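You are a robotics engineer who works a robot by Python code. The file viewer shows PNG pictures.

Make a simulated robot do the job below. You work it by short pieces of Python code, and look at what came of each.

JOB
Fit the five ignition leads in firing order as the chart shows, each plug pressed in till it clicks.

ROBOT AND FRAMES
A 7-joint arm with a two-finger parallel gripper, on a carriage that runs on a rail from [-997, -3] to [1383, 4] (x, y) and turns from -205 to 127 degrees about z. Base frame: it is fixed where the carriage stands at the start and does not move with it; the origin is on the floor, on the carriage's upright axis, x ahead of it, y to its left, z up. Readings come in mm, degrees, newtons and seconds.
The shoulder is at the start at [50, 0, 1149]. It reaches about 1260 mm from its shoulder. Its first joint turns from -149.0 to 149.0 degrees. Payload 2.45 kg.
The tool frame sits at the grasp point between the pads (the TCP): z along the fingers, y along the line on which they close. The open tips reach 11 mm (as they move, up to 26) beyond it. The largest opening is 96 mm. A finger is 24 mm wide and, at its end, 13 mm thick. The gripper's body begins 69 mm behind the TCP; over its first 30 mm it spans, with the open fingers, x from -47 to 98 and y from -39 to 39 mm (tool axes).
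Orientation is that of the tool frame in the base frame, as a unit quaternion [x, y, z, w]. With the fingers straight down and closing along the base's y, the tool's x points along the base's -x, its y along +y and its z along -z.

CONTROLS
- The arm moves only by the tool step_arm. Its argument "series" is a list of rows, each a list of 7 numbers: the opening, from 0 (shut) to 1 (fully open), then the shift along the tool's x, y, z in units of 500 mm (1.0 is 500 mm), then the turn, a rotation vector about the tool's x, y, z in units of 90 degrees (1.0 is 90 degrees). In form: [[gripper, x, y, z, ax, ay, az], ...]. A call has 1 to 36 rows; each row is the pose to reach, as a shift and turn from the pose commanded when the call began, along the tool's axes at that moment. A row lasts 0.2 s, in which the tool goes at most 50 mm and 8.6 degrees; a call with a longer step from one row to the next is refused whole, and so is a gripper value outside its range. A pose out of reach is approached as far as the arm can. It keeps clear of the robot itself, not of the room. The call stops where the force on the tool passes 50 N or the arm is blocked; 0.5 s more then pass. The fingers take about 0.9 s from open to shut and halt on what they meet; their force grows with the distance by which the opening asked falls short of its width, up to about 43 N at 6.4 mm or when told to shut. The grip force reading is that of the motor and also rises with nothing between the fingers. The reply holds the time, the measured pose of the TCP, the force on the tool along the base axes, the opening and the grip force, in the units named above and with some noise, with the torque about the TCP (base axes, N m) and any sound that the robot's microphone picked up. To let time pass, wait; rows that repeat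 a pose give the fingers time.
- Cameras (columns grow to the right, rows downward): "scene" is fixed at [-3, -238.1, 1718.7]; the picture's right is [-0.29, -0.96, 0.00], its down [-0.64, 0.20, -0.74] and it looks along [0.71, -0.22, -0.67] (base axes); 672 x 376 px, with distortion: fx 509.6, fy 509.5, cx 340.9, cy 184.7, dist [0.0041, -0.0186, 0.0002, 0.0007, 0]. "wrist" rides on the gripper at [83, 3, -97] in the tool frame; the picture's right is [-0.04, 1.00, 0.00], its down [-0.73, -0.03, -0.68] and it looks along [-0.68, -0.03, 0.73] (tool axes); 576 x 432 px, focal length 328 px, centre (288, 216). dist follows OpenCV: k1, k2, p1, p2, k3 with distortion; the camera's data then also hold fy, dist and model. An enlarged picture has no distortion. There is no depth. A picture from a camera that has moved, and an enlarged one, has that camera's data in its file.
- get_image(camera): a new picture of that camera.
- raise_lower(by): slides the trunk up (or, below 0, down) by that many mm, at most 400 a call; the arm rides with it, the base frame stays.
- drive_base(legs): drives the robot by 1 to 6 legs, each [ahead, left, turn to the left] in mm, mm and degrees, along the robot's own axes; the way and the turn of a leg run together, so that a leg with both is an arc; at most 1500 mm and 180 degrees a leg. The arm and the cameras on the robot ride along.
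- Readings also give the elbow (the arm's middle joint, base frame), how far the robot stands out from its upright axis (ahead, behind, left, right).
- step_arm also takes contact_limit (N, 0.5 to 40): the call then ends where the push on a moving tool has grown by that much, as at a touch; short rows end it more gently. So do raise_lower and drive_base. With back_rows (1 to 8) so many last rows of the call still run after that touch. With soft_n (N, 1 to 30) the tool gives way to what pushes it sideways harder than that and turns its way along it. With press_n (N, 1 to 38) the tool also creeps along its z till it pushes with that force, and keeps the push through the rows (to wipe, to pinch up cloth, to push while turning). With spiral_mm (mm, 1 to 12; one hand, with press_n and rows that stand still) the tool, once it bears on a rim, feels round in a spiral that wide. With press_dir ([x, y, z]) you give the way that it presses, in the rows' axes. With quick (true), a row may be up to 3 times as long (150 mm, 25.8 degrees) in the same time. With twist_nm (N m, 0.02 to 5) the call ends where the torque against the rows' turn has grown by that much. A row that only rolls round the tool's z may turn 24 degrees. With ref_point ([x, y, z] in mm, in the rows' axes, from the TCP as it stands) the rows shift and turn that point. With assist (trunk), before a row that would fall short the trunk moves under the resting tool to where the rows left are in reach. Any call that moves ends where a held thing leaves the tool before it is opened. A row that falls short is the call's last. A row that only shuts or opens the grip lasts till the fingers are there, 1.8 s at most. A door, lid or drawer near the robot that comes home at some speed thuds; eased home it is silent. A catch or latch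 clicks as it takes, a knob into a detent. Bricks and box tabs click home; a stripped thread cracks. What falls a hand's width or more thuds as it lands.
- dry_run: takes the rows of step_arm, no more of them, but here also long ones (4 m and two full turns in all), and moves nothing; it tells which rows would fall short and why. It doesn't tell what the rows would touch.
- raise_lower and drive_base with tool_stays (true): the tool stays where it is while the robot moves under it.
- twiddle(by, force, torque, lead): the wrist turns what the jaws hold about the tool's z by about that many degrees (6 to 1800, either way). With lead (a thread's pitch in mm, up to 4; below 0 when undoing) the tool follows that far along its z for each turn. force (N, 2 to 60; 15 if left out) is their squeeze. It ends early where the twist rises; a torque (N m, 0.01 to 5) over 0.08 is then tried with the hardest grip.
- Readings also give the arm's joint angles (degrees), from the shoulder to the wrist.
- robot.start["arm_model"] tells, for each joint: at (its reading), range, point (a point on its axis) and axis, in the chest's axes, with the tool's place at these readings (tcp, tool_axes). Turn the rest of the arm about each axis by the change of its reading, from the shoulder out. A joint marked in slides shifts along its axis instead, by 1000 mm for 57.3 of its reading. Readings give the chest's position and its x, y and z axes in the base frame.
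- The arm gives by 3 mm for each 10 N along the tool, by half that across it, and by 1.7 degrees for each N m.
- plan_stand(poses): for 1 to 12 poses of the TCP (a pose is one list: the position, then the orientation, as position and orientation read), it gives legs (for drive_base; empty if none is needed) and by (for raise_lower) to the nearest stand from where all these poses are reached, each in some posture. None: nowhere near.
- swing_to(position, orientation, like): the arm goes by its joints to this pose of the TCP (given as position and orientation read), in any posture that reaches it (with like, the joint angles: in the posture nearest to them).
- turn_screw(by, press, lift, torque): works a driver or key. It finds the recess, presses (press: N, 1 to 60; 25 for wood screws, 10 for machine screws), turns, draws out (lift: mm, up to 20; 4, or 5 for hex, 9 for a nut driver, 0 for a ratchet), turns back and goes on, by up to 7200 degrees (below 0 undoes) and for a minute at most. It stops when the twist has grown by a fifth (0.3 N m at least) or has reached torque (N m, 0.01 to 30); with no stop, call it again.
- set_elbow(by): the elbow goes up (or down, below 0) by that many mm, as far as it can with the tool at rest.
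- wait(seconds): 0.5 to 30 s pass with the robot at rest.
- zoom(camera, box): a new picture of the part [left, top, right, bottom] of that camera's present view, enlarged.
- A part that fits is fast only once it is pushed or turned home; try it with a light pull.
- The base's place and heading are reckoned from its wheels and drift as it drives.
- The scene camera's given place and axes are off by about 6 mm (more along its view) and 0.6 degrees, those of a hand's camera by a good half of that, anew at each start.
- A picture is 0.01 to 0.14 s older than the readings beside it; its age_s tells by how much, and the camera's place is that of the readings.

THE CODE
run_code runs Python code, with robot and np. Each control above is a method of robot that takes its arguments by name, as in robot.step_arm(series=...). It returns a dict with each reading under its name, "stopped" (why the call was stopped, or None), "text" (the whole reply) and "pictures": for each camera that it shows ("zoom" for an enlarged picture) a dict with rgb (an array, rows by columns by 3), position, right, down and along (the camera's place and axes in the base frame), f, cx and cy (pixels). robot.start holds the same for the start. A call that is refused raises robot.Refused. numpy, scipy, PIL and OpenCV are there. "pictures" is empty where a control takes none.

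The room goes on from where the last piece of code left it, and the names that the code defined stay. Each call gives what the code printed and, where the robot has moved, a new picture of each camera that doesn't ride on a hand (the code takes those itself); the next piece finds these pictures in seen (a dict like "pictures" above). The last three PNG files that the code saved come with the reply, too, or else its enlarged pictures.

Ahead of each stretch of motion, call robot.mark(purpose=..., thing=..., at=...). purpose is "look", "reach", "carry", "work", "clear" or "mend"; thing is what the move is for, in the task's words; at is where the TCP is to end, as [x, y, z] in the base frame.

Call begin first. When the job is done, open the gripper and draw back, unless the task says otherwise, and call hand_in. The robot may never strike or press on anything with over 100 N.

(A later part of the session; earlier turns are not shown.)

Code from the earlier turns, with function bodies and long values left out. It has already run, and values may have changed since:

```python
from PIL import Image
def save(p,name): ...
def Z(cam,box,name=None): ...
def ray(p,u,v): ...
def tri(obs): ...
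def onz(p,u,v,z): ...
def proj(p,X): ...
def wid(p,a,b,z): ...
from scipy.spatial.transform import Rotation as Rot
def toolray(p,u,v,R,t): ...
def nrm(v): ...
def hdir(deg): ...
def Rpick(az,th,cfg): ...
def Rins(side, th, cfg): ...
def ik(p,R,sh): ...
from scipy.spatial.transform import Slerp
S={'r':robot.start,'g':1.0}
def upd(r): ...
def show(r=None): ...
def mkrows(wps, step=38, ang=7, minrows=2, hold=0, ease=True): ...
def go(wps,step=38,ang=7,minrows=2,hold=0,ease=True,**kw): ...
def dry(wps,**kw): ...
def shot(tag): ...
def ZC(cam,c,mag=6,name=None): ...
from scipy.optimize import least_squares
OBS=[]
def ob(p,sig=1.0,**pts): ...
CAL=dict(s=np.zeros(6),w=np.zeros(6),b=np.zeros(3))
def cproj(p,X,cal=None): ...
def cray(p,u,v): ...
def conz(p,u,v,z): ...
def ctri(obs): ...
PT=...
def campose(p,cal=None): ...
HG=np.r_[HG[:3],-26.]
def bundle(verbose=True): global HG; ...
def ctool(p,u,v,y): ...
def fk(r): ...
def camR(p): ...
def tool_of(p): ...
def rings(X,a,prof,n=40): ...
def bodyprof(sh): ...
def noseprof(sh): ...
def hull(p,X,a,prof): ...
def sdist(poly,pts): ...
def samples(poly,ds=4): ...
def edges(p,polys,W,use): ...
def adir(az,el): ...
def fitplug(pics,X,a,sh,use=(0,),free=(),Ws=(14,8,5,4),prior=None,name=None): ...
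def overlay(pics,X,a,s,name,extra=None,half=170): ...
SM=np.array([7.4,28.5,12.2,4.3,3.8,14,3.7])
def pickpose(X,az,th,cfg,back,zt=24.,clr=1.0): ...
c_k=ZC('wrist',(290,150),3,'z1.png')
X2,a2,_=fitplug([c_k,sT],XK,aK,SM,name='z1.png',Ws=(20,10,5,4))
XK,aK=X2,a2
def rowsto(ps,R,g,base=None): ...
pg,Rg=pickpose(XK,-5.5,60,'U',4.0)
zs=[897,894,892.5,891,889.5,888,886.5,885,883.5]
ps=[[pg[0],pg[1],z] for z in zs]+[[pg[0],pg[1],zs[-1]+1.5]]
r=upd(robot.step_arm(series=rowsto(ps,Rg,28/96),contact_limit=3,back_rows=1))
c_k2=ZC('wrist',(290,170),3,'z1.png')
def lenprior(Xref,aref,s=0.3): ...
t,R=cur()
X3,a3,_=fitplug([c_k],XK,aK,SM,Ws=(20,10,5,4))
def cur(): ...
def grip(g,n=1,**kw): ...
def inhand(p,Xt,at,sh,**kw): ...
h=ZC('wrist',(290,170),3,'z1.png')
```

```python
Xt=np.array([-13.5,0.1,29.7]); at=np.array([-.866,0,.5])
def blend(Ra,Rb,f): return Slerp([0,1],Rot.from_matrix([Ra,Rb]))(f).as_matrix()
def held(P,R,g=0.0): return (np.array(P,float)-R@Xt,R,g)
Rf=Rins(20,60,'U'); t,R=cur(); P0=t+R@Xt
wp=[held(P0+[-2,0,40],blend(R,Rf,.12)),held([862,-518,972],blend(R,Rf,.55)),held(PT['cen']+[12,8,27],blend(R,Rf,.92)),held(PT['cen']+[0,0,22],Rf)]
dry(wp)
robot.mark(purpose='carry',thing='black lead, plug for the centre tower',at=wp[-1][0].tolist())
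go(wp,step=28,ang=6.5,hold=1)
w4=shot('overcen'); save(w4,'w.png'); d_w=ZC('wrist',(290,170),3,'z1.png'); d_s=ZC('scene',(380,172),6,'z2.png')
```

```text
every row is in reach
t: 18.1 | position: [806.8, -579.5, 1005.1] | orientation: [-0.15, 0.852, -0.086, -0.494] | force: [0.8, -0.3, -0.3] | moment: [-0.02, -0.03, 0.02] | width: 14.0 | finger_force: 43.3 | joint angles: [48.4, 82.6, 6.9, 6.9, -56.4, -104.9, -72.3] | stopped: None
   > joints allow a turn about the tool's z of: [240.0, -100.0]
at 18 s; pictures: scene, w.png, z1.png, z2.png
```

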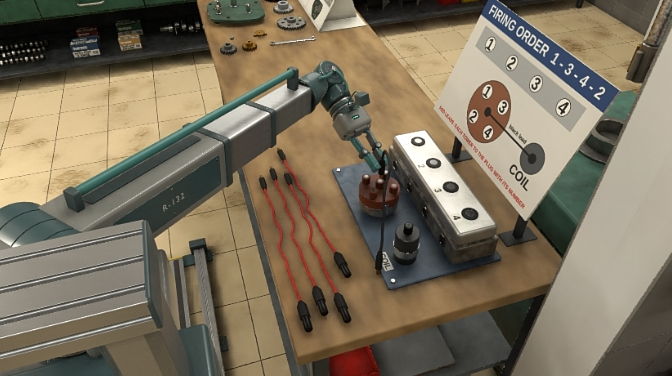

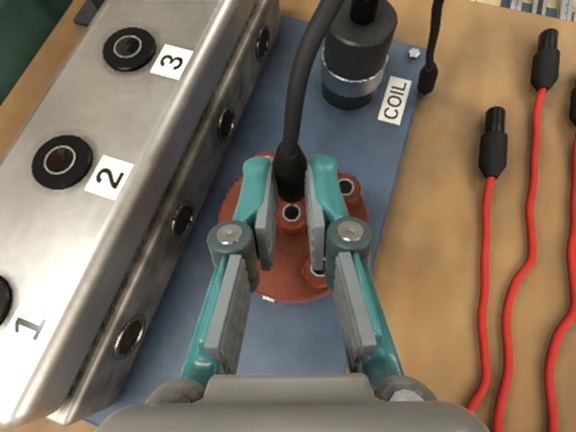

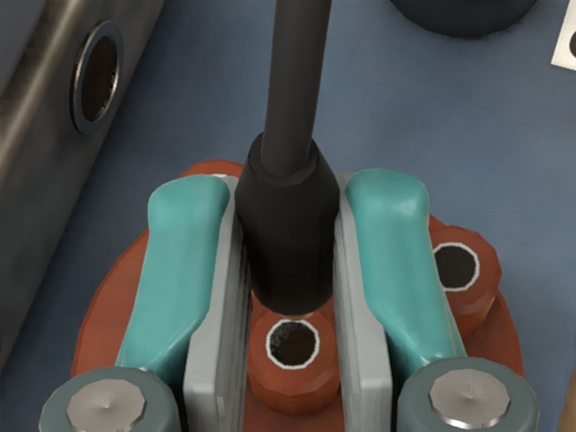

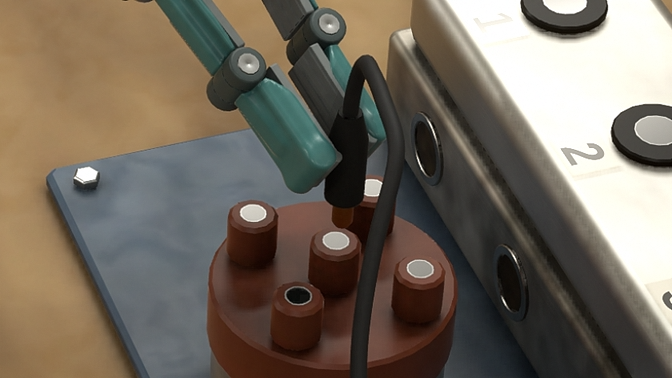

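```python
d_w['tool']=tool_of(d_w); t,R=d_w['tool']
P=t+R@Xt; print('shoulder',P,'axis',R@at)
H=conz(d_w,293,344,PT['cen'][2]); print('hole',H,'offset',H-P, 'A',conz(d_w,453,267,PT['cen'][2]))
print('scene hole',conz(d_s,335,240,PT['cen'][2]))
tc,Rc=cur(); print('cur',tc,tc+Rc@Xt)
overlay([d_w,d_s],P,R@at,SM,'z1.png',extra=[PT['cen'],np.r_[P[:2],PT['cen'][2]]])
e_2=ZC('wrist',(60,162),6); e_3=ZC('wrist',(128,54),6); e_k=ZC('wrist',(425,50),5); e_b=ZC('wrist',(520,110),3)
Image.fromarray(np.vstack([np.hstack([e_2['rgb'],e_3['rgb']]),np.hstack([e_k['rgb'],e_b['rgb']])])).save('z2.png')
e_s=ZC('scene',(380,250),6,'z3.png')
```

```text
shoulder [ 788.7  -586.23  978.97] axis [-0. -0. -1.]
hole [ 793.24 -585.2   956.57] offset [  4.54   1.04 -22.4 ] A [ 769.1  -561.19  956.57]
scene hole [ 789.3  -586.98  956.57]
cur [ 806.73 -579.63 1005.25] [ 788.78 -586.01  978.76]
at 18 s; pictures: z1.png, z2.png, z3.png
```

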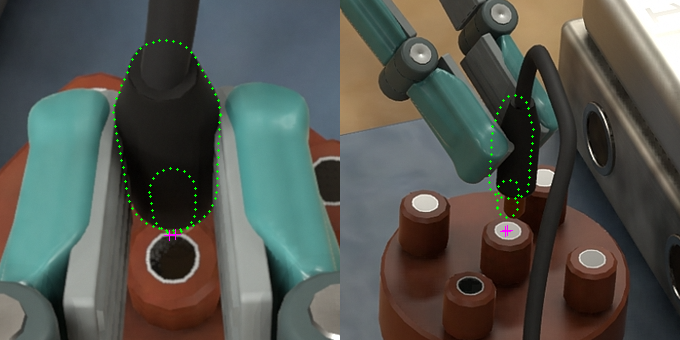

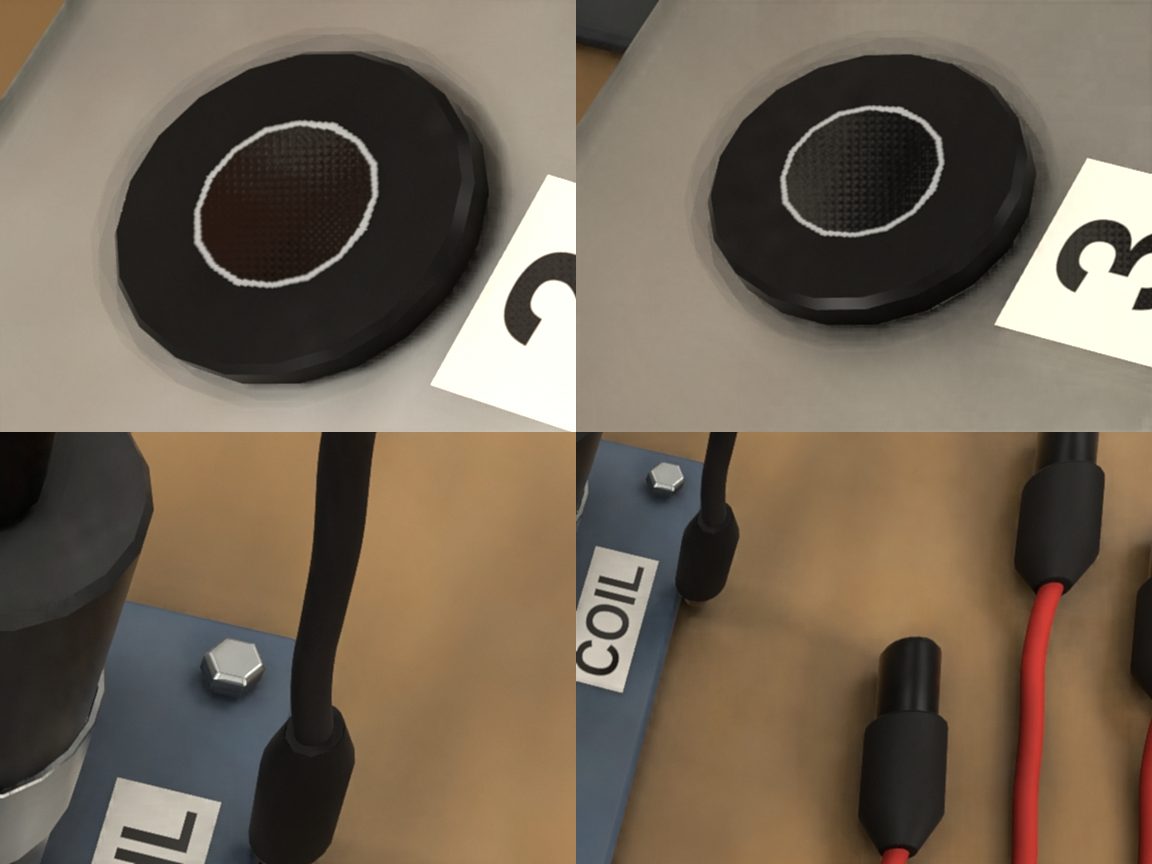

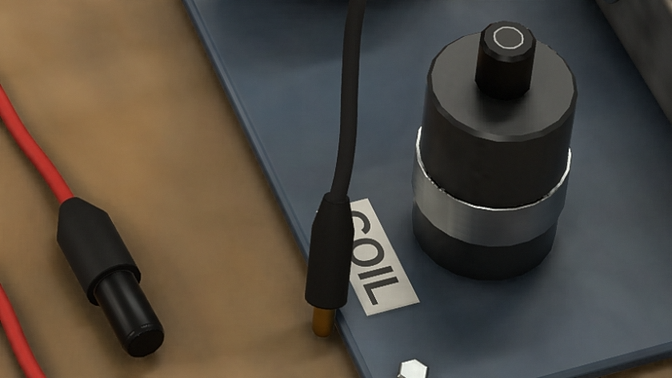

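```python
TT=cur()
for p in (d_w,d_s,e_2,e_3,e_k,e_b,e_s): p['tool']=TT; p['T']=tool_of(d_w)
ob(d_w,cen=(293,344),A=(453,267)); ob(e_2,2,w2=(286.5,204)); ob(e_3,2,w3=(286,171)); ob(e_k,1.5,bolt1=(233,227)); ob(e_b,bolt1=(90,44))
ob(d_w,2,mL=(106,409),mR=(469,397)); ob(d_s,1.2,mR=(248,63),mL=(329,23))
for p in (d_w,d_s,e_2,e_3,e_k,e_b,e_s): p['tool']=p['T']
HG=np.r_[HG[:4],-25.,20.4]
DN={}
def bundle(verbose=True):
    global HG
    names=list(PT)
    keys=sorted({tuple(o[1]['tool'][0]) for o in OBS if 'tool' in o[1]}); n0=21+3*len(names)
    def unpack(x): return dict(s=x[:6],w=x[6:12],b=x[12:15]),x[15:21],{n:x[21+3*i:24+3*i] for i,n in enumerate(names)},{k:x[n0+6*i:n0+6*i+6] for i,k in enumerate(keys)}
    def res(x,det=False):
        cal,h,pt,dn=unpack(x); r=[]; cache={}
        for n,p,u,v,sig in OBS:
            if n in('hL','hR','kL','kR','mL','mR'):
                t,R=p['tool']; hh={'h':h[:3],'k':np.array([h[0],h[1]-34.15,h[3]]),'m':np.array([h[0],h[5],h[4]])}[n[0]]
                X=t+R@(hh*[1,1 if n[1]=='R' else -1,1])
                if p['cam']=='scene':
                    e=dn[tuple(t)]; X=t+e[:3]+(X-t)+np.cross(np.radians(e[3:]),X-t)
            else:
                X=pt[n]
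                if p['cam']=='wrist':
                    t=p['tool'][0]; e=dn[tuple(t)]; Y=X-t-e[:3]; X=t+Y-np.cross(np.radians(e[3:]),Y)
            if id(p) not in cache: cache[id(p)]=campose(p,cal)
            o,Rc=cache[id(p)]; q=(X-o)@Rc
            r+=[(p['cx']+p['f']*q[0]/q[2]-u)/sig,(p['cy']+p['f']*q[1]/q[2]-v)/sig]
        if det: return np.array(r).reshape(-1,2)
        r+=list(cal['s']/[4,4,7,.4,.4,.4])+list(cal['w']/[2.5,2.5,4,.25,.25,.25])+list(cal['b']/[10,4,.4])
        r+=[(pt[n][2]-pt['cen'][2])/.1 for n in 'ABCD']+[(pt[n][2]-pt['w3'][2])/.1 for n in('w1','w2','w4')]+[(pt['bolt1'][2]-pt['bolt2'][2])/.1]
        r+=list((pt['A']+pt['D']-2*pt['cen'])/.2)+list((pt['B']+pt['C']-2*pt['cen'])/.2)+list((pt['w1']+pt['w3']-2*pt['w2'])/.3)+list((pt['w2']+pt['w4']-2*pt['w3'])/.3)
        r+=list((h[:4]-[13,59,-42,-27])/[2,3,4,4])+[(h[4]-h[3]-.4)/.5,(h[5]-h[1]+40.95)/.4]
        for k in keys: r+=list(dn[k]/[.7,.7,.7,.1,.1,.1])
        return np.array(r)
    x0=np.r_[CAL['s'],CAL['w'],CAL['b'],HG,np.concatenate([PT[n] for n in names]),np.concatenate([DN.get(k,np.zeros(6)) for k in keys])].astype(float)
    o=least_squares(res,x0,loss='soft_l1',f_scale=2,max_nfev=25)
    cal,HG,pt,dn=unpack(o.x); CAL.update(cal); PT.update(pt); DN.update(dn)
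    sd=np.sqrt(np.diag(np.linalg.inv(o.jac.T@o.jac))); _,hs,ps,_=unpack(sd)
    e=res(o.x,True)
    if verbose:
        print('cal',CAL,'hinge',HG,'\nsd',sd[:21]); print('pose fixes',*list(dn.values()))
        for n in names: print(n,PT[n],ps[n])
        print('rms',np.sqrt((e**2).mean()),[(ob_[0],ob_[1]['cam'],ee.round(1).tolist()) for ob_,ee in zip(OBS,e) if np.abs(ee).max()>1.8])
bundle()
Xt,at=inhand(c_k2,Xt,at,SM); Xt[1]=0
t,R=d_w['tool']; e=DN[tuple(t)]; print('fix',e)
P=t+R@Xt; H=conz(d_w,293,344,PT['cen'][2]-e[2]); print('shoulder',P+e[:3],'axis',R@at,'offset',H-P)
overlay([d_s],P+e[:3],R@at,SM,'z1.png',extra=[PT['cen'],np.r_[P[:2]+e[:2],PT['cen'][2]]])
```

```text
cal {'s': array([  2.32,  -2.25, -11.2 ,  -0.25,   0.51,   0.42]), 'w': array([-0.66, -3.97, -3.34,  0.25, -0.12, -0.04]), 'b': array([-1.44, -0.63,  0.05])} hinge [ 13.37  61.17 -37.95 -22.46 -22.6   19.58] 
sd [2.55 2.22 3.23 0.1  0.15 0.13 0.25 0.87 0.99 0.09 0.11 0.07 2.58 1.43 0.15 0.78 0.2  0.93 0.94 0.92 0.16]
pose fixes [ 0.03  0.04 -0.4  -0.01  0.06  0.03] [ 0.21  0.14  0.43  0.   -0.04  0.  ] [-0.17  0.37 -0.34 -0.04 -0.03 -0.05] [-0.03 -0.51  0.21  0.    0.05  0.05]
cen [ 789.3  -587.19  952.7 ] [0.83 0.53 0.82]
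A [ 764.65 -562.84  952.71] [0.82 0.5  0.82]
B [ 764.81 -611.85  952.71] [0.81 0.56 0.82]
C [ 813.81 -562.55  952.69] [0.89 0.53 0.83]
D [ 813.92 -611.57  952.7 ] [0.88 0.59 0.83]
coil [ 628.72 -587.9   968.12] [0.86 0.53 0.95]
w1 [ 891.99 -726.68  960.62] [1.04 0.98 0.86]
w2 [ 803.79 -727.17  960.64] [0.87 0.85 0.86]
w3 [ 715.58 -727.59  960.63] [0.83 0.8  0.86]
w4 [ 627.33 -727.99  960.62] [0.93 0.82 0.86]
bolt1 [ 573.49 -537.74  872.39] [1.04 0.66 1.05]
bolt2 [ 944.15 -536.09  872.39] [1.42 0.76 1.05]
tK [ 902.72 -494.1   868.53] [2.81 0.8  2.77]
t3 [ 983.48 -403.87  867.35] [2.58 1.14 2.09]
t2 [1011.33 -372.64  868.2 ] [2.54 1.26 1.96]
t1 [ 986.44 -340.43  867.88] [2.33 1.36 1.88]
rms 0.3462405157126112 []
fit [ 891.15 -495.03  869.11] az -5.6 el 0.2  med res 0.07 89
in tool [-12.72  -0.55  32.72] [-0.86  0.    0.5 ] theta -59.9 lateral 0.1
fix [-0.03 -0.51  0.21  0.    0.05  0.05]
shoulder [ 785.88 -587.86  978.34] axis [-0.01  0.   -1.  ] offset [  3.49   0.69 -25.64]
at 18 s; pictures: z1.png
```

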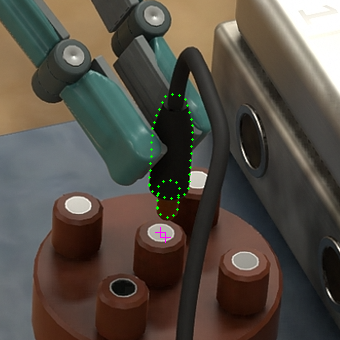

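```python
TAB=860.2
t,R=cur(); tgt=t+[3.5,0.7,-25.6]
robot.mark(purpose='work',thing='black lead, plug into the centre tower',at=tgt.tolist())
ps=[t+[2.5,.5,-3]]+[t+[3.5,.7,-d] for d in (7,10,12,14,16,18,20,22,24,26)]
r=upd(robot.step_arm(series=rowsto(ps,R,0,(t,R)),contact_limit=6)); show(r); t2,_=cur(); print(t2-t)
f_w=ZC('wrist',(290,170),3,'z1.png'); f_s=ZC('scene',(380,172),6,'z2.png')
```

```text
t: 20.9 | position: [810.9, -580.0, 985.0] | orientation: [-0.15, 0.851, -0.087, -0.495] | force: [-0.4, 0.6, -1.9] | moment: [0.01, -0.07, -0.02] | width: 14.0 | finger_force: 42.3 | joint angles: [48.1, 81.0, 7.1, 7.1, -56.2, -104.3, -70.6] | stopped: stopped in row 11: the force on the tool changed by as much as was asked; the commanded pose now lies on the row's line, as far along as the tool got
   > joints allow a turn about the tool's z of: [240.0, -100.0]
[  4.17  -0.44 -20.04]
at 21 s; pictures: scene, z1.png, z2.png
```

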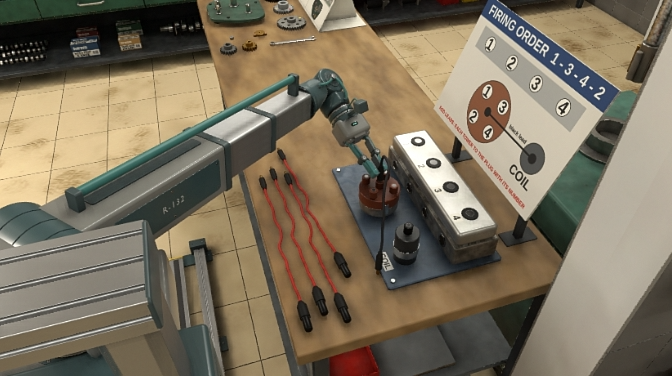

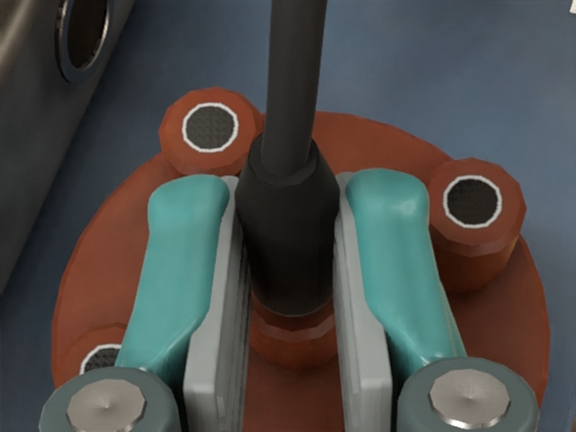

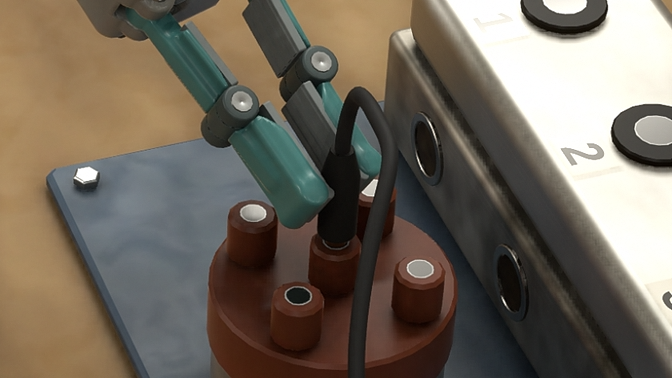

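```python
def press(n,rows=3,**kw):
    t,R=cur(); r=upd(robot.step_arm(series=[[0,0,0,0,0,0,0]]*rows,press_n=n,press_dir=(R.T@[0,0,-1.]).tolist(),**kw)); show(r); t2,R2=cur(); print('moved',t2-t,'shoulder',t2+R2@Xt); return r
press(22)
f_w=ZC('wrist',(290,170),3,'z1.png'); f_s=ZC('scene',(380,172),6,'z2.png')
```

```text
t: 21.9 | position: [811.2, -580.8, 980.1] | orientation: [-0.15, 0.849, -0.088, -0.498] | force: [0.0, -0.8, 13.6] | moment: [-0.17, 0.19, 0.01] | width: 14.0 | finger_force: 43.2 | joint angles: [48.1, 80.3, 7.1, 7.1, -56.4, -104.1, -70.3] | stopped: None
   > mean force: [0.46, -1.08, 8.61]
   > joints allow a turn about the tool's z of: [240.0, -100.0]
   > heard: snap
moved [-0.12 -0.34 -5.08] shoulder [ 789.74 -588.07  953.08]
at 22 s; pictures: scene, z1.png, z2.png
```

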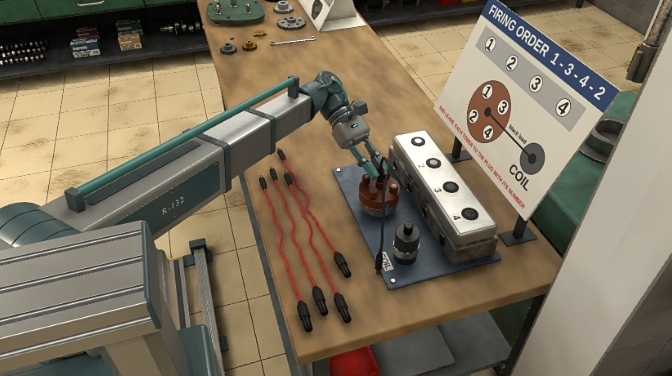

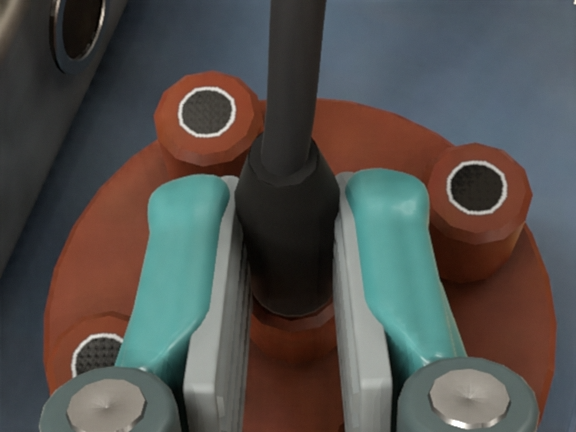

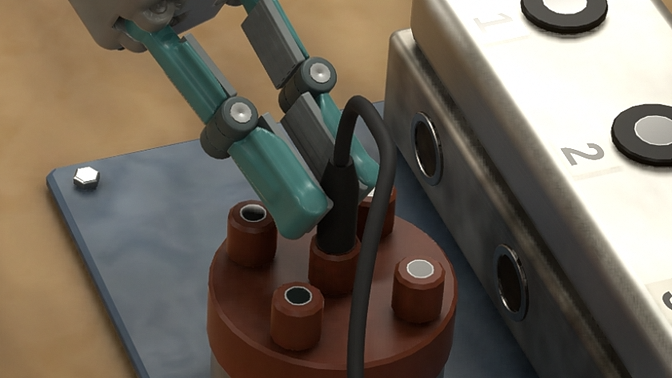

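```python
def tug(f0,pull=4.0,k=0.2):
    t,R=cur(); d=(f0+pull)*k
    r=upd(robot.step_arm(series=rowsto([t+[0,0,d*.7],t+[0,0,d],t+[0,0,d],t+[0,0,d]],R,0,(t,R)))); show(r); t2,R2=cur(); print('moved',t2-t,'shoulder',t2+R2@Xt); return r
tug(13.6)
f_s=ZC('scene',(380,172),6,'z1.png'); k_s=ZC('scene',(380,250),6,'z2.png'); w5=shot('cen in'); save(w5,'w.png')
```

```text
t: 22.8 | position: [810.9, -580.9, 980.3] | orientation: [-0.15, 0.852, -0.085, -0.495] | force: [-0.4, 0.1, 2.5] | moment: [-0.09, 0.09, 0.0] | width: 14.0 | finger_force: 42.8 | joint angles: [48.2, 80.5, 7.1, 7.1, -56.0, -104.1, -70.5] | stopped: None
   > mean force: [-0.66, -0.51, 3.53]
   > joints allow a turn about the tool's z of: [240.0, -100.0]
moved [-0.37 -0.12  0.17] shoulder [ 789.56 -588.01  953.05]
at 23 s; pictures: scene, z1.png, z2.png, w.png
```

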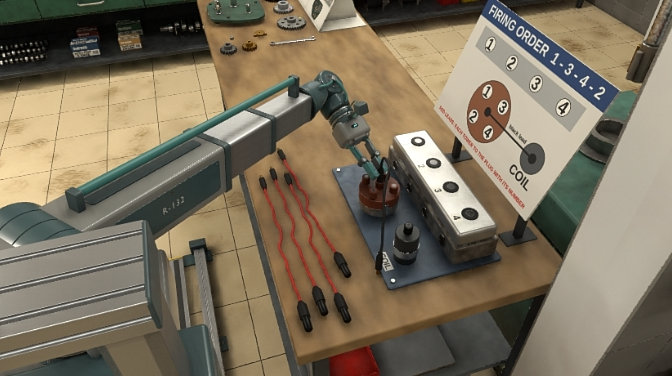

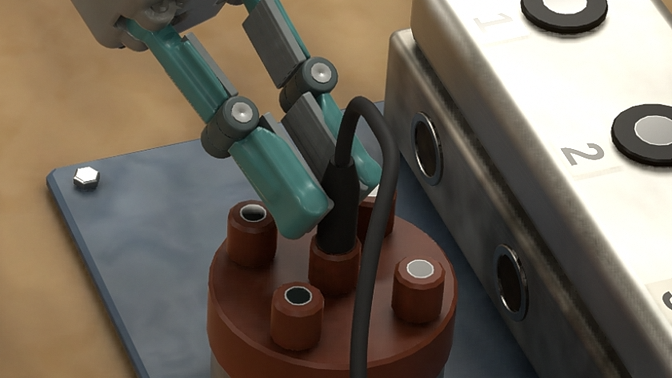

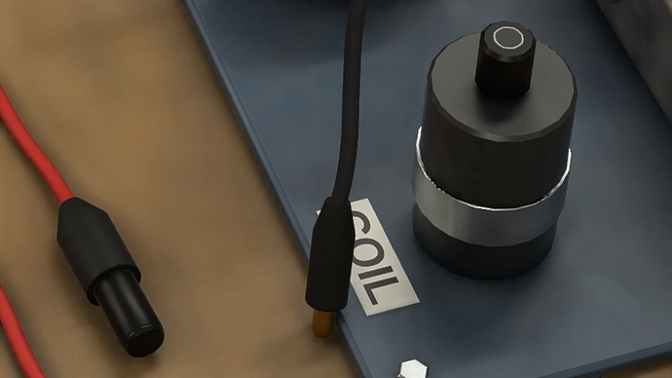

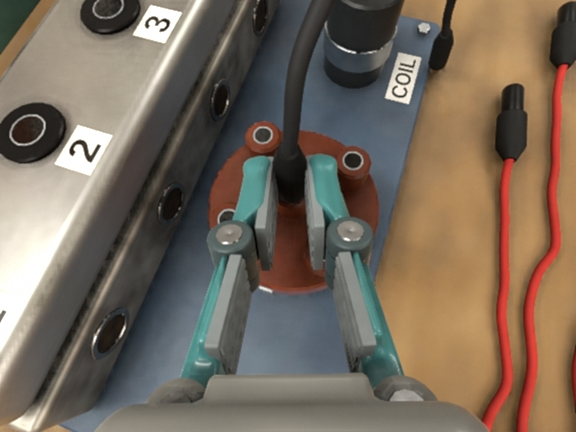

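```python
tug(3.5,4.5,0.25)
k_w=ZC('wrist',(440,45),5); k_s=ZC('scene',(380,250),6)
X0,e=ctri([(k_s,326,300),(k_w,*cproj(k_w,[0,0,0])*0+[275,300])]) if False else (None,None)
Image.fromarray(np.hstack([k_w['rgb'][:376],k_s['rgb']])).save('z1.png')
```

```text
t: 23.7 | position: [810.8, -581.1, 980.5] | orientation: [-0.152, 0.852, -0.085, -0.493] | force: [-0.4, 0.7, -4.0] | moment: [-0.04, -0.06, -0.02] | width: 14.0 | finger_force: 42.8 | joint angles: [48.2, 80.7, 7.1, 7.1, -55.7, -104.0, -70.6] | stopped: None
   > mean force: [-0.75, 0.63, -2.6]
   > joints allow a turn about the tool's z of: [240.0, -100.0]
moved [-0.18 -0.49  0.12] shoulder [ 789.49 -588.39  953.05]
Traceback (most recent call last):
  File "code32", line 5, in <module>
    Image.fromarray(np.hstack([k_w['rgb'][:376],k_s['rgb']])).save('z1.png')
                    ~~~~~~~~~^^^^^^^^^^^^^^^^^^^^^^^^^^^^^^^
ValueError: all the input array dimensions except for the concatenation axis must match exactly, but along dimension 0, the array at index 0 has size 376 and the array at index 1 has size 378
at 24 s; pictures: scene, 134_zoom.png, 136_zoom.png
```

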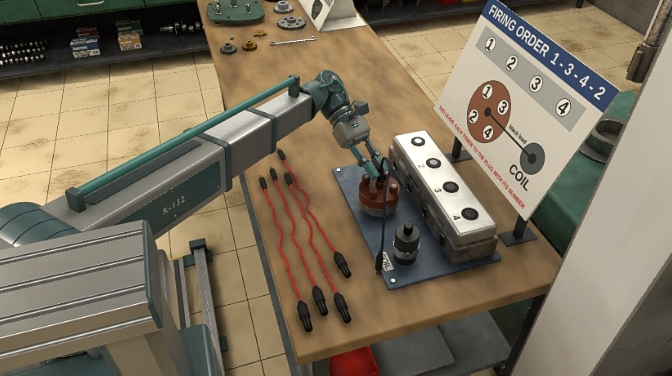

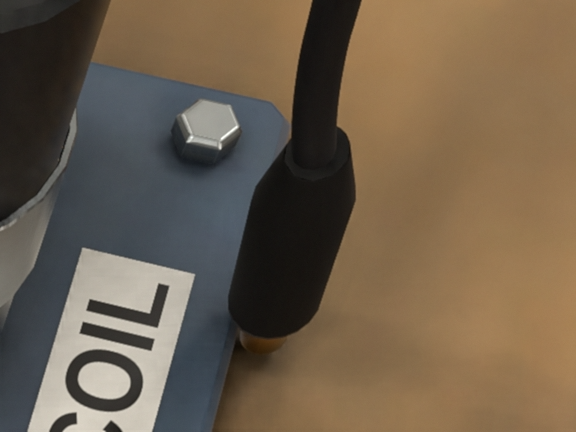

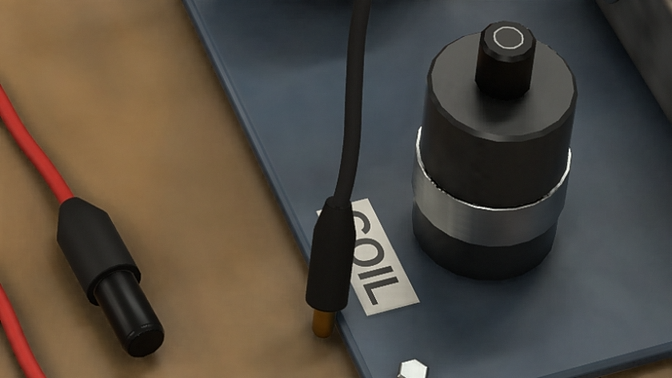

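```python
tip,e1=ctri([(k_s,322,328),(k_w,262,335)]); back,e2=ctri([(k_s,339,202),(k_w,316,152)]); print(tip,e1,back,e2,np.linalg.norm(tip-back))
a=nrm(tip-back)
XM,aM,_=fitplug([k_s,k_w],tip-a*10.3,a,SM,name='z1.png',Ws=(10,6,4))
print('bolt check',conz(k_w,209,121,PT['bolt1'][2]),PT['bolt1'])
```

```text
[ 606.38 -517.5   864.25] [0.1, 0.1] [ 620.41 -526.41  913.47] [0.0, 0.0] 51.95184639739048
fit [ 609.   -519.33  875.19] az 148.4 el -71.0  med res 0.05 173
bolt check [ 570.63 -537.56  872.39] [ 573.49 -537.74  872.39]
at 24 s; pictures: z1.png
```

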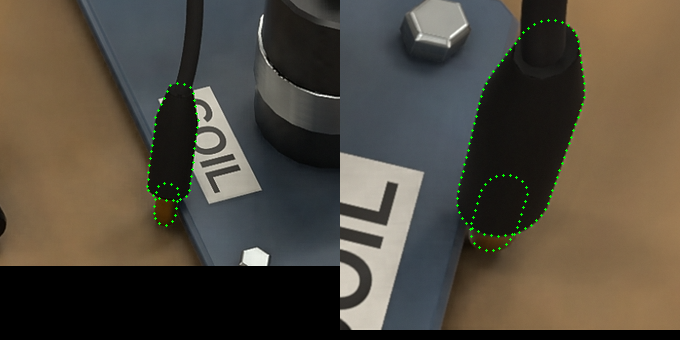

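```python
def Raxis(a,side,th,cfg):
    a=nrm(a); h=hdir(side); h=nrm(h-a*(h@a)); c,s=np.cos(np.radians(th)),np.sin(np.radians(th))
    t=-s*h+c*a; x=(-s*a-c*h)*(1 if cfg=='U' else -1)
    return np.column_stack([x,np.cross(t,x),t])
t,R=cur()
robot.mark(purpose='clear',thing='black lead, centre plug',at=(t-45*R[:,2]).tolist())
grip(28/96)
XM=XM+[1,0,-.5]
Rg=Raxis(aM,45,50,'U'); XtM=np.array([-16.3,0,30.7]); pg=XM-Rg@XtM; print(pg,Rg[:,2],ik(pg,Rg,[518,1,1203]))
robot.mark(purpose='reach',thing='black lead, its free plug',at=pg.tolist())
g=30/96
wp=[(t-32*R[:,2]+[0,0,4],R,g),(np.array([815,-505,1000.]),blend(R,Rg,.35),g),(np.array([725,-470,965.]),blend(R,Rg,.8),g),(pg-38*Rg[:,2],Rg,g)]
dry(wp); go(wp,step=32,hold=1)
w6=shot('preK-'); save(w6,'w.png'); m_w=ZC('wrist',(290,170),3,'z1.png'); m_s=ZC('scene',(380,240),6,'z2.png')
```

```text
t: 24.5 | position: [809.9, -581.0, 980.9] | orientation: [-0.152, 0.853, -0.085, -0.492] | force: [-0.3, -0.4, -0.2] | moment: [-0.01, 0.0, -0.01] | width: 27.8 | finger_force: 0.0 | joint angles: [48.2, 80.8, 7.1, 7.1, -55.7, -104.1, -70.7] | stopped: None
   > mean force: [0.09, 0.36, -1.98]
   > joints allow a turn about the tool's z of: [240.0, -100.0]
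[ 627.91 -515.41  904.23] [-0.71 -0.44 -0.55] {'L': 527, 'az': -58, 'el': -20, 'pitch': 79, 'roll': -58, 'r7': -84}
every row is in reach
t: 27.4 | position: [655.2, -498.2, 924.5] | orientation: [-0.406, 0.782, -0.041, -0.471] | force: [0.3, 0.0, -0.2] | moment: [0.0, 0.0, 0.01] | width: 29.6 | finger_force: 0.1 | joint angles: [54.7, 72.3, 1.7, 1.7, -57.0, -82.9, -95.8] | stopped: None
   > joints allow a turn about the tool's z of: [260.0, -70.0]
at 27 s; pictures: scene, w.png, z1.png, z2.png
```

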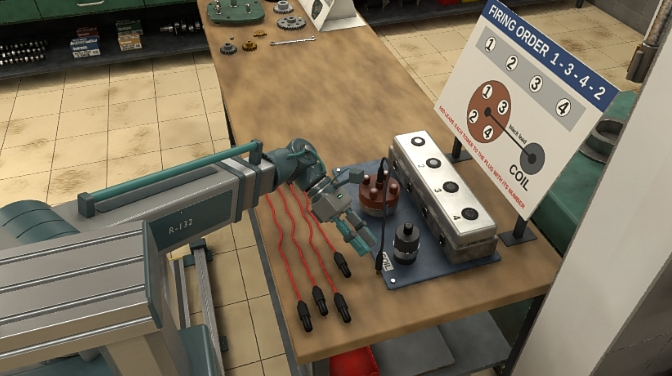

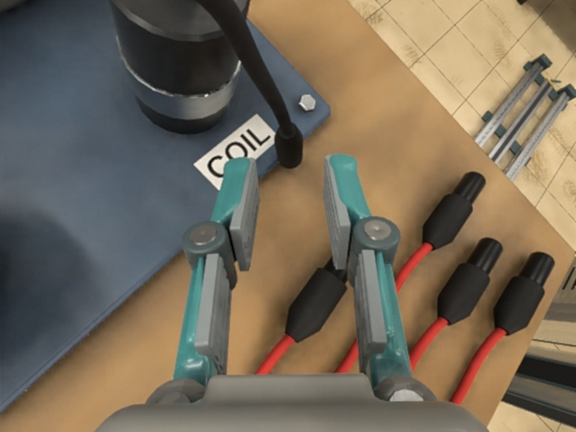

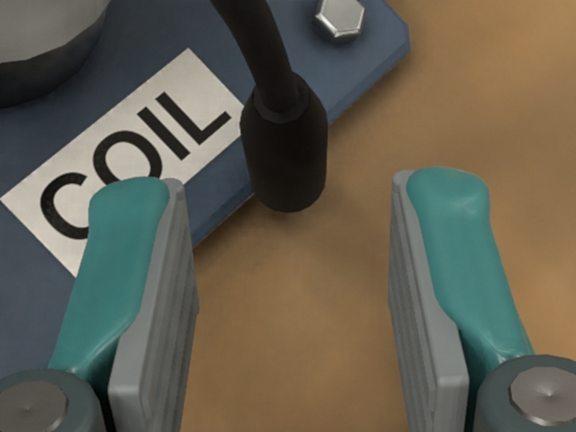

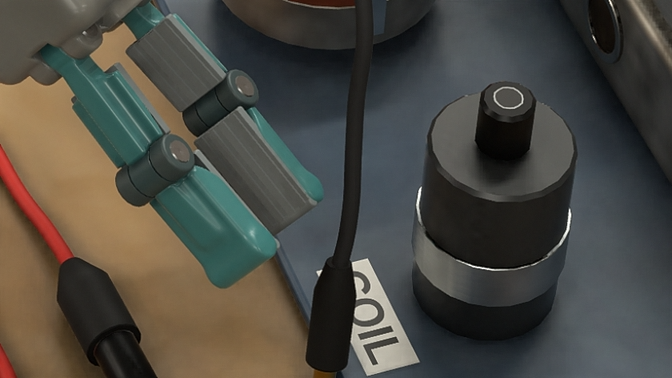

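```python
k_s=ZC('scene',(380,250),6)
X1,a1,_=fitplug([m_w,k_s],XM,aM,SM,name='z1.png',Ws=(14,8,5,4))
Xa,aa=inhand(m_w,XtM+[0,0,38],np.array([-.766,0,.643]),SM,Ws=(14,8,5,4))
t,R=tool_of(m_w); print('two-view in tool',R.T@(X1-t),R.T@a1, 'bolt',conz(m_w,340,10,PT['bolt1'][2])-PT['bolt1'])
```

```text
fit [ 610.83 -520.74  877.01] az 150.6 el -71.0  med res 0.52 134
fit [ 609.67 -520.82  874.58] az 148.2 el -71.1  med res 0.05 78
in tool [-16.49  -0.65  68.99] [-0.77  0.    0.64] theta -50.3 lateral 0.0
two-view in tool [-14.93  -0.61  66.79] [-0.76 -0.    0.65] bolt [-0.91 -2.    0.  ]
at 27 s; pictures: z1.png
```

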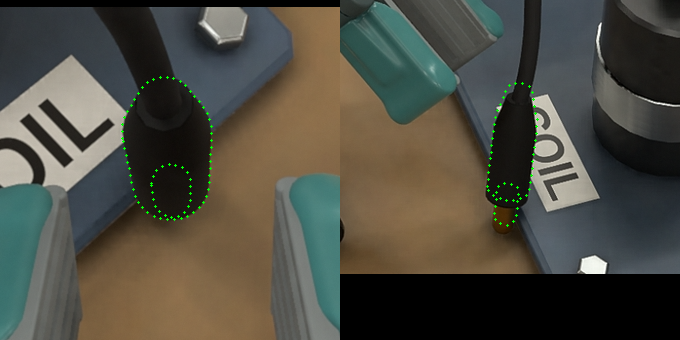

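```python
t,R=cur(); d=Xa-XtM
go([(t+R@d,R,30/96)],step=16)
n_w=ZC('wrist',(290,170),3)
Xt,at=inhand(n_w,XtM,aa,SM,Ws=(10,6,4))
if np.linalg.norm(Xt-XtM)<3.5:
    grip(0.0)
h=ZC('wrist',(290,170),3); Image.fromarray(np.hstack([n_w['rgb'],h['rgb']])).save('z1.png'); h_s=ZC('scene',(380,250),6,'z2.png')
```

```text
t: 28.9 | position: [628.0, -515.4, 904.1] | orientation: [-0.406, 0.782, -0.041, -0.471] | force: [-0.1, -0.6, -0.9] | moment: [-0.02, -0.02, -0.03] | width: 29.6 | finger_force: 0.1 | joint angles: [58.4, 70.0, 1.9, 1.9, -58.2, -78.6, -95.7] | stopped: None
   > joints allow a turn about the tool's z of: [260.0, -70.0]
fit [ 610.9  -519.29  874.31] az 148.0 el -71.1  med res 0.05 79
in tool [-16.06   0.28  29.95] [-0.77  0.    0.64] theta -50.3 lateral 0.1
t: 29.8 | position: [628.0, -515.4, 904.1] | orientation: [-0.406, 0.782, -0.041, -0.471] | force: [0.2, 0.0, -0.2] | moment: [0.01, -0.02, -0.01] | width: 14.8 | finger_force: 42.9 | joint angles: [58.4, 70.0, 1.9, 1.9, -58.3, -78.6, -95.7] | stopped: None
   > mean force: [-0.32, 0.3, 0.19]
   > joints allow a turn about the tool's z of: [260.0, -70.0]
at 30 s; pictures: scene, z1.png, z2.png
```

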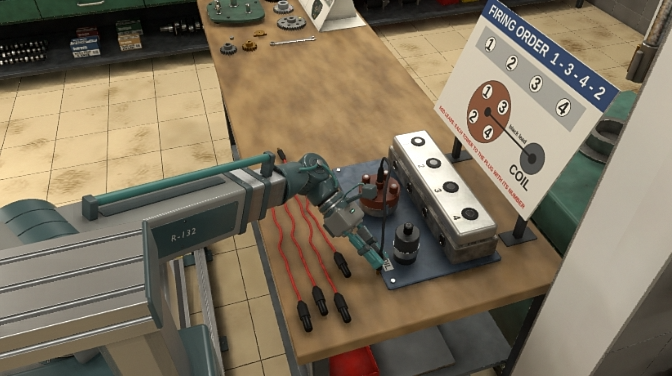

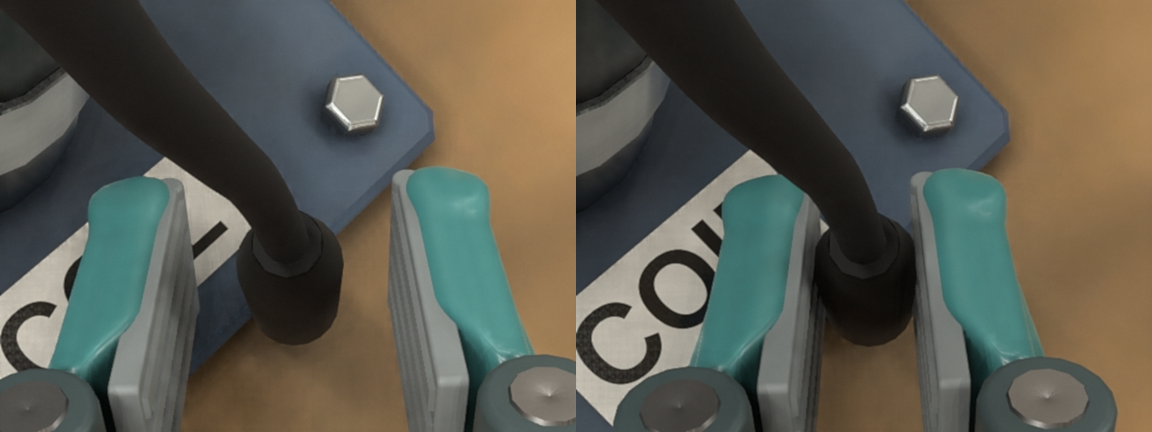

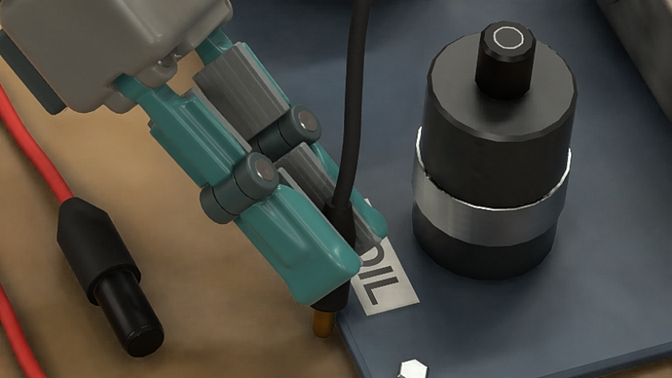

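```python
Xt[1]=0; at[1]=0; at=nrm(at); th=-np.degrees(np.arctan2(at[0],at[2]))
Rf=Rins(40,th,'U'); t,R=cur(); P0=t+R@Xt
wp=[held(P0+[0,-3,50],blend(R,Rf,.35)),held([616,-545,980],blend(R,Rf,.8)),held(PT['coil']+[-2,7,25],Rf),held(PT['coil']+[0,0,21],Rf)]
dry(wp)
robot.mark(purpose='carry',thing='black lead, plug for the coil',at=wp[-1][0].tolist())
go(wp,step=26,ang=6.5,hold=1)
w7=shot('overcoil'); save(w7,'w.png'); d_w=ZC('wrist',(290,185),3); d_s=ZC('scene',(405,215),6)
d_w['tool']=tool_of(d_w); t,R=cur()
overlay([d_s],t+R@Xt,R@at,SM,'z2.png',extra=[PT['coil']]); save(d_w,'z1.png')
```

```text
every row is in reach
t: 32.1 | position: [638.0, -579.4, 1020.2] | orientation: [-0.31, 0.85, -0.147, -0.401] | force: [-0.4, -0.1, 0.6] | moment: [0.0, 0.01, -0.03] | width: 14.8 | finger_force: 42.3 | joint angles: [62.8, 85.2, 2.2, 2.2, -50.5, -77.2, -94.3] | stopped: None
   > joints allow a turn about the tool's z of: [260.0, -70.0]
at 32 s; pictures: scene, w.png, z2.png, z1.png
```

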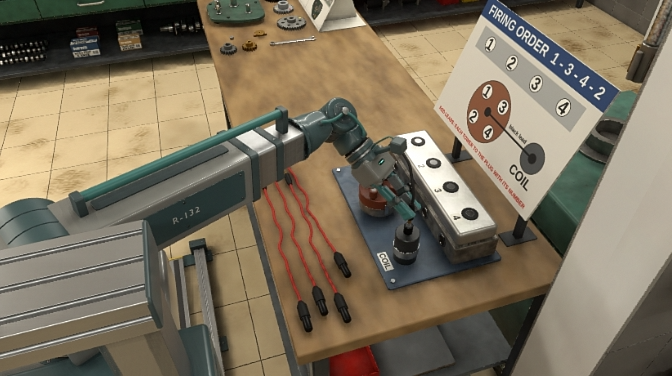

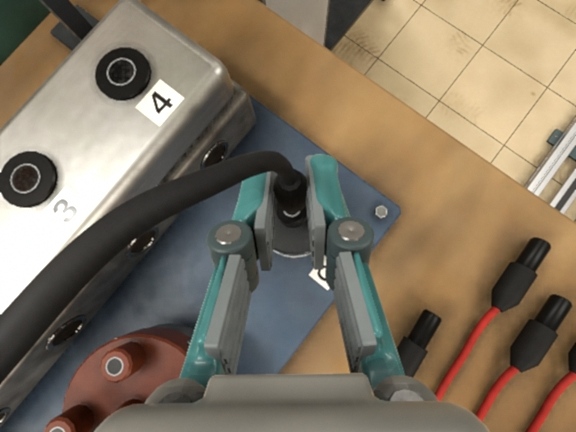

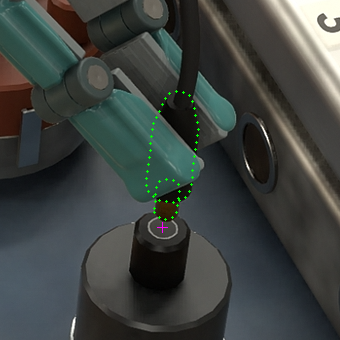

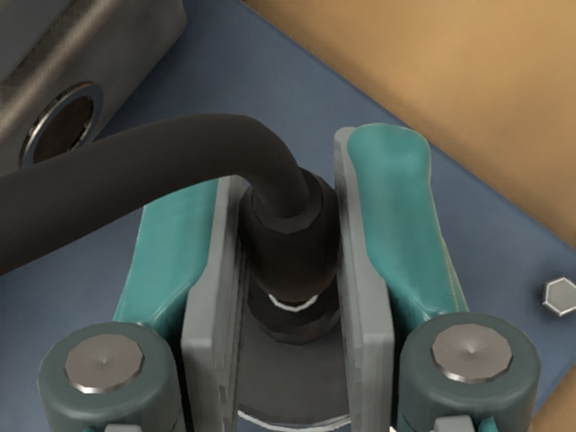

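```python
t,R=d_w['tool']; P=t+R@Xt
ring=np.array([conz(d_w,u,v,PT['coil'][2]) for u,v in [(273,297),(282,305),(293,308),(305,305),(315,296)]])
c=least_squares(lambda c:np.linalg.norm(ring[:,:2]-c,axis=1)-4.75,P[:2]).x; print('shoulder',P,'hole',c,'off',c-P[:2],'model',PT['coil'])
q4=ZC('wrist',(123,72),6); q3=ZC('wrist',(48,178),6); qb=ZC('wrist',(100,390),4); qo=ZC('wrist',(381,212),6)
Image.fromarray(np.vstack([np.hstack([q4['rgb'],q3['rgb']]),np.hstack([qb['rgb'],qo['rgb']])])).save('z1.png')
```

```text
shoulder [ 627.44 -587.66  988.84] hole [ 628.33 -587.31] off [0.9  0.35] model [ 628.72 -587.9   968.12]
at 32 s; pictures: z1.png
```

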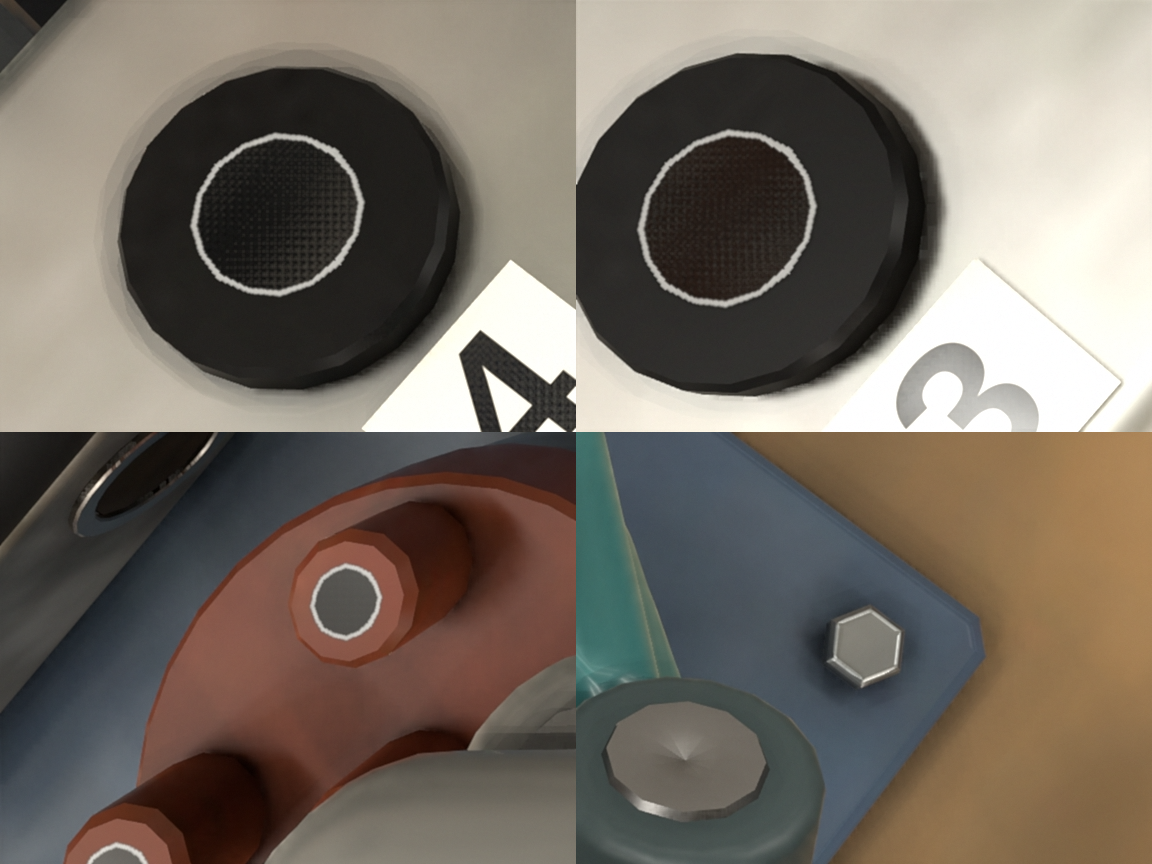

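```python
for p in (q4,q3,qb,qo): p['tool']=d_w['tool']
ob(q4,2,w4=(278,214)); ob(q3,2,w3=(152,218)); ob(qb,1.5,B=(346,170)); ob(qo,1.5,bolt1=(291,213))
def lower(off,dz,lim=6,fine=16):
    t,R=cur(); ds=list(np.arange(dz,max(dz-fine,2),-2.0)[::-1]); lead=list(np.arange(ds[0]-4,2,-4.5)[::-1])
    ps=[t+[off[0],off[1],-d] for d in lead+ds]
    r=upd(robot.step_arm(series=rowsto(ps,R,0,(t,R)),contact_limit=lim)); show(r); t2,R2=cur(); print('moved',t2-t,'shoulder',t2+R2@Xt); return t[2]-t2[2]
def pull(n=4,rows=3):
    t,R=cur(); r=upd(robot.step_arm(series=[[0,0,0,0,0,0,0]]*rows,press_n=n,press_dir=(R.T@[0,0,1.]).tolist())); show(r); t2,R2=cur(); print('moved',t2-t,'shoulder',t2+R2@Xt); return r
t,R=cur()
robot.mark(purpose='work',thing='black lead, plug into the coil',at=(t+[.9,.3,-20.7]).tolist())
d=lower([.9,.3],19)
if d>12:
    r=press(22)
    if 'snap' in r['text']: pull()
f_s=ZC('scene',(405,215),6,'z1.png')
```

```text
t: 34.5 | position: [639.6, -578.7, 1005.3] | orientation: [-0.31, 0.848, -0.147, -0.403] | force: [-0.8, -0.9, -0.9] | moment: [-0.01, 0.01, -0.01] | width: 14.8 | finger_force: 43.4 | joint angles: [62.6, 83.4, 2.2, 2.2, -51.2, -76.2, -92.6] | stopped: stopped in row 8: the force on the tool changed by as much as was asked; the commanded pose now lies on the row's line, as far along as the tool got
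   > joints allow a turn about the tool's z of: [260.0, -80.0]
moved [  1.45   0.43 -15.36] shoulder [ 629.15 -587.37  973.51]
t: 35.4 | position: [640.7, -579.4, 998.3] | orientation: [-0.31, 0.848, -0.145, -0.404] | force: [0.0, -1.2, 11.6] | moment: [-0.13, 0.16, -0.01] | width: 14.8 | finger_force: 43.4 | joint angles: [62.5, 82.7, 2.3, 2.3, -51.5, -75.9, -92.2] | stopped: None
   > mean force: [-1.44, -0.52, 8.14]
   > joints allow a turn about the tool's z of: [260.0, -80.0]
   > heard: snap
moved [ 0.73 -0.61 -5.8 ] shoulder [ 629.74 -587.94  967.74]
t: 36.5 | position: [640.0, -579.2, 1001.4] | orientation: [-0.311, 0.851, -0.142, -0.399] | force: [-2.2, 3.0, -8.9] | moment: [0.19, -0.02, -0.07] | width: 14.8 | finger_force: 43.1 | joint angles: [62.8, 83.4, 2.3, 2.3, -50.5, -76.5, -93.2] | stopped: None
   > mean force: [-1.43, 0.81, -3.17]
   > joints allow a turn about the tool's z of: [260.0, -80.0]
moved [-0.44  0.44  2.39] shoulder [ 629.57 -587.09  969.94]
at 37 s; pictures: scene, z1.png
```

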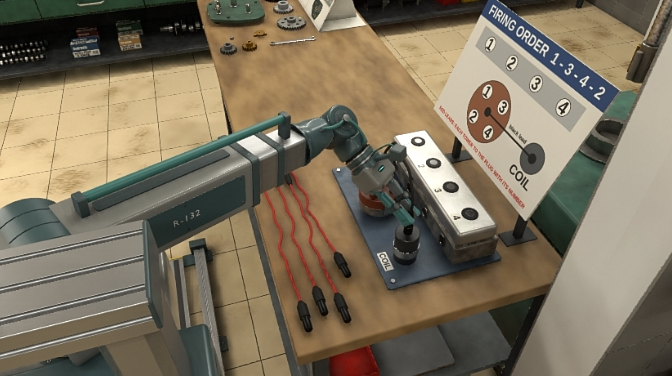

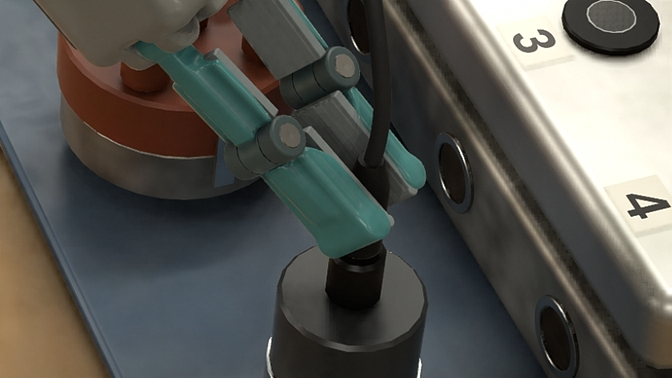

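```python
before=ZC('scene',(408,226),12)
r=press(20,rows=4)
after=ZC('scene',(408,226),12)
Image.fromarray(np.hstack([before['rgb'][:370,170:500],after['rgb'][:370,170:500]])).save('z1.png')
```

```text
t: 37.5 | position: [640.0, -579.0, 998.7] | orientation: [-0.309, 0.847, -0.149, -0.406] | force: [-0.6, -0.9, 20.1] | moment: [-0.13, 0.2, 0.0] | width: 14.8 | finger_force: 43.0 | joint angles: [62.4, 82.5, 2.3, 2.3, -51.9, -75.8, -91.8] | stopped: None
   > mean force: [-0.88, 0.99, 8.18]
   > joints allow a turn about the tool's z of: [260.0, -80.0]
moved [ 0.16 -0.04 -2.73] shoulder [ 629.42 -587.78  967.47]
at 38 s; pictures: scene, z1.png
```

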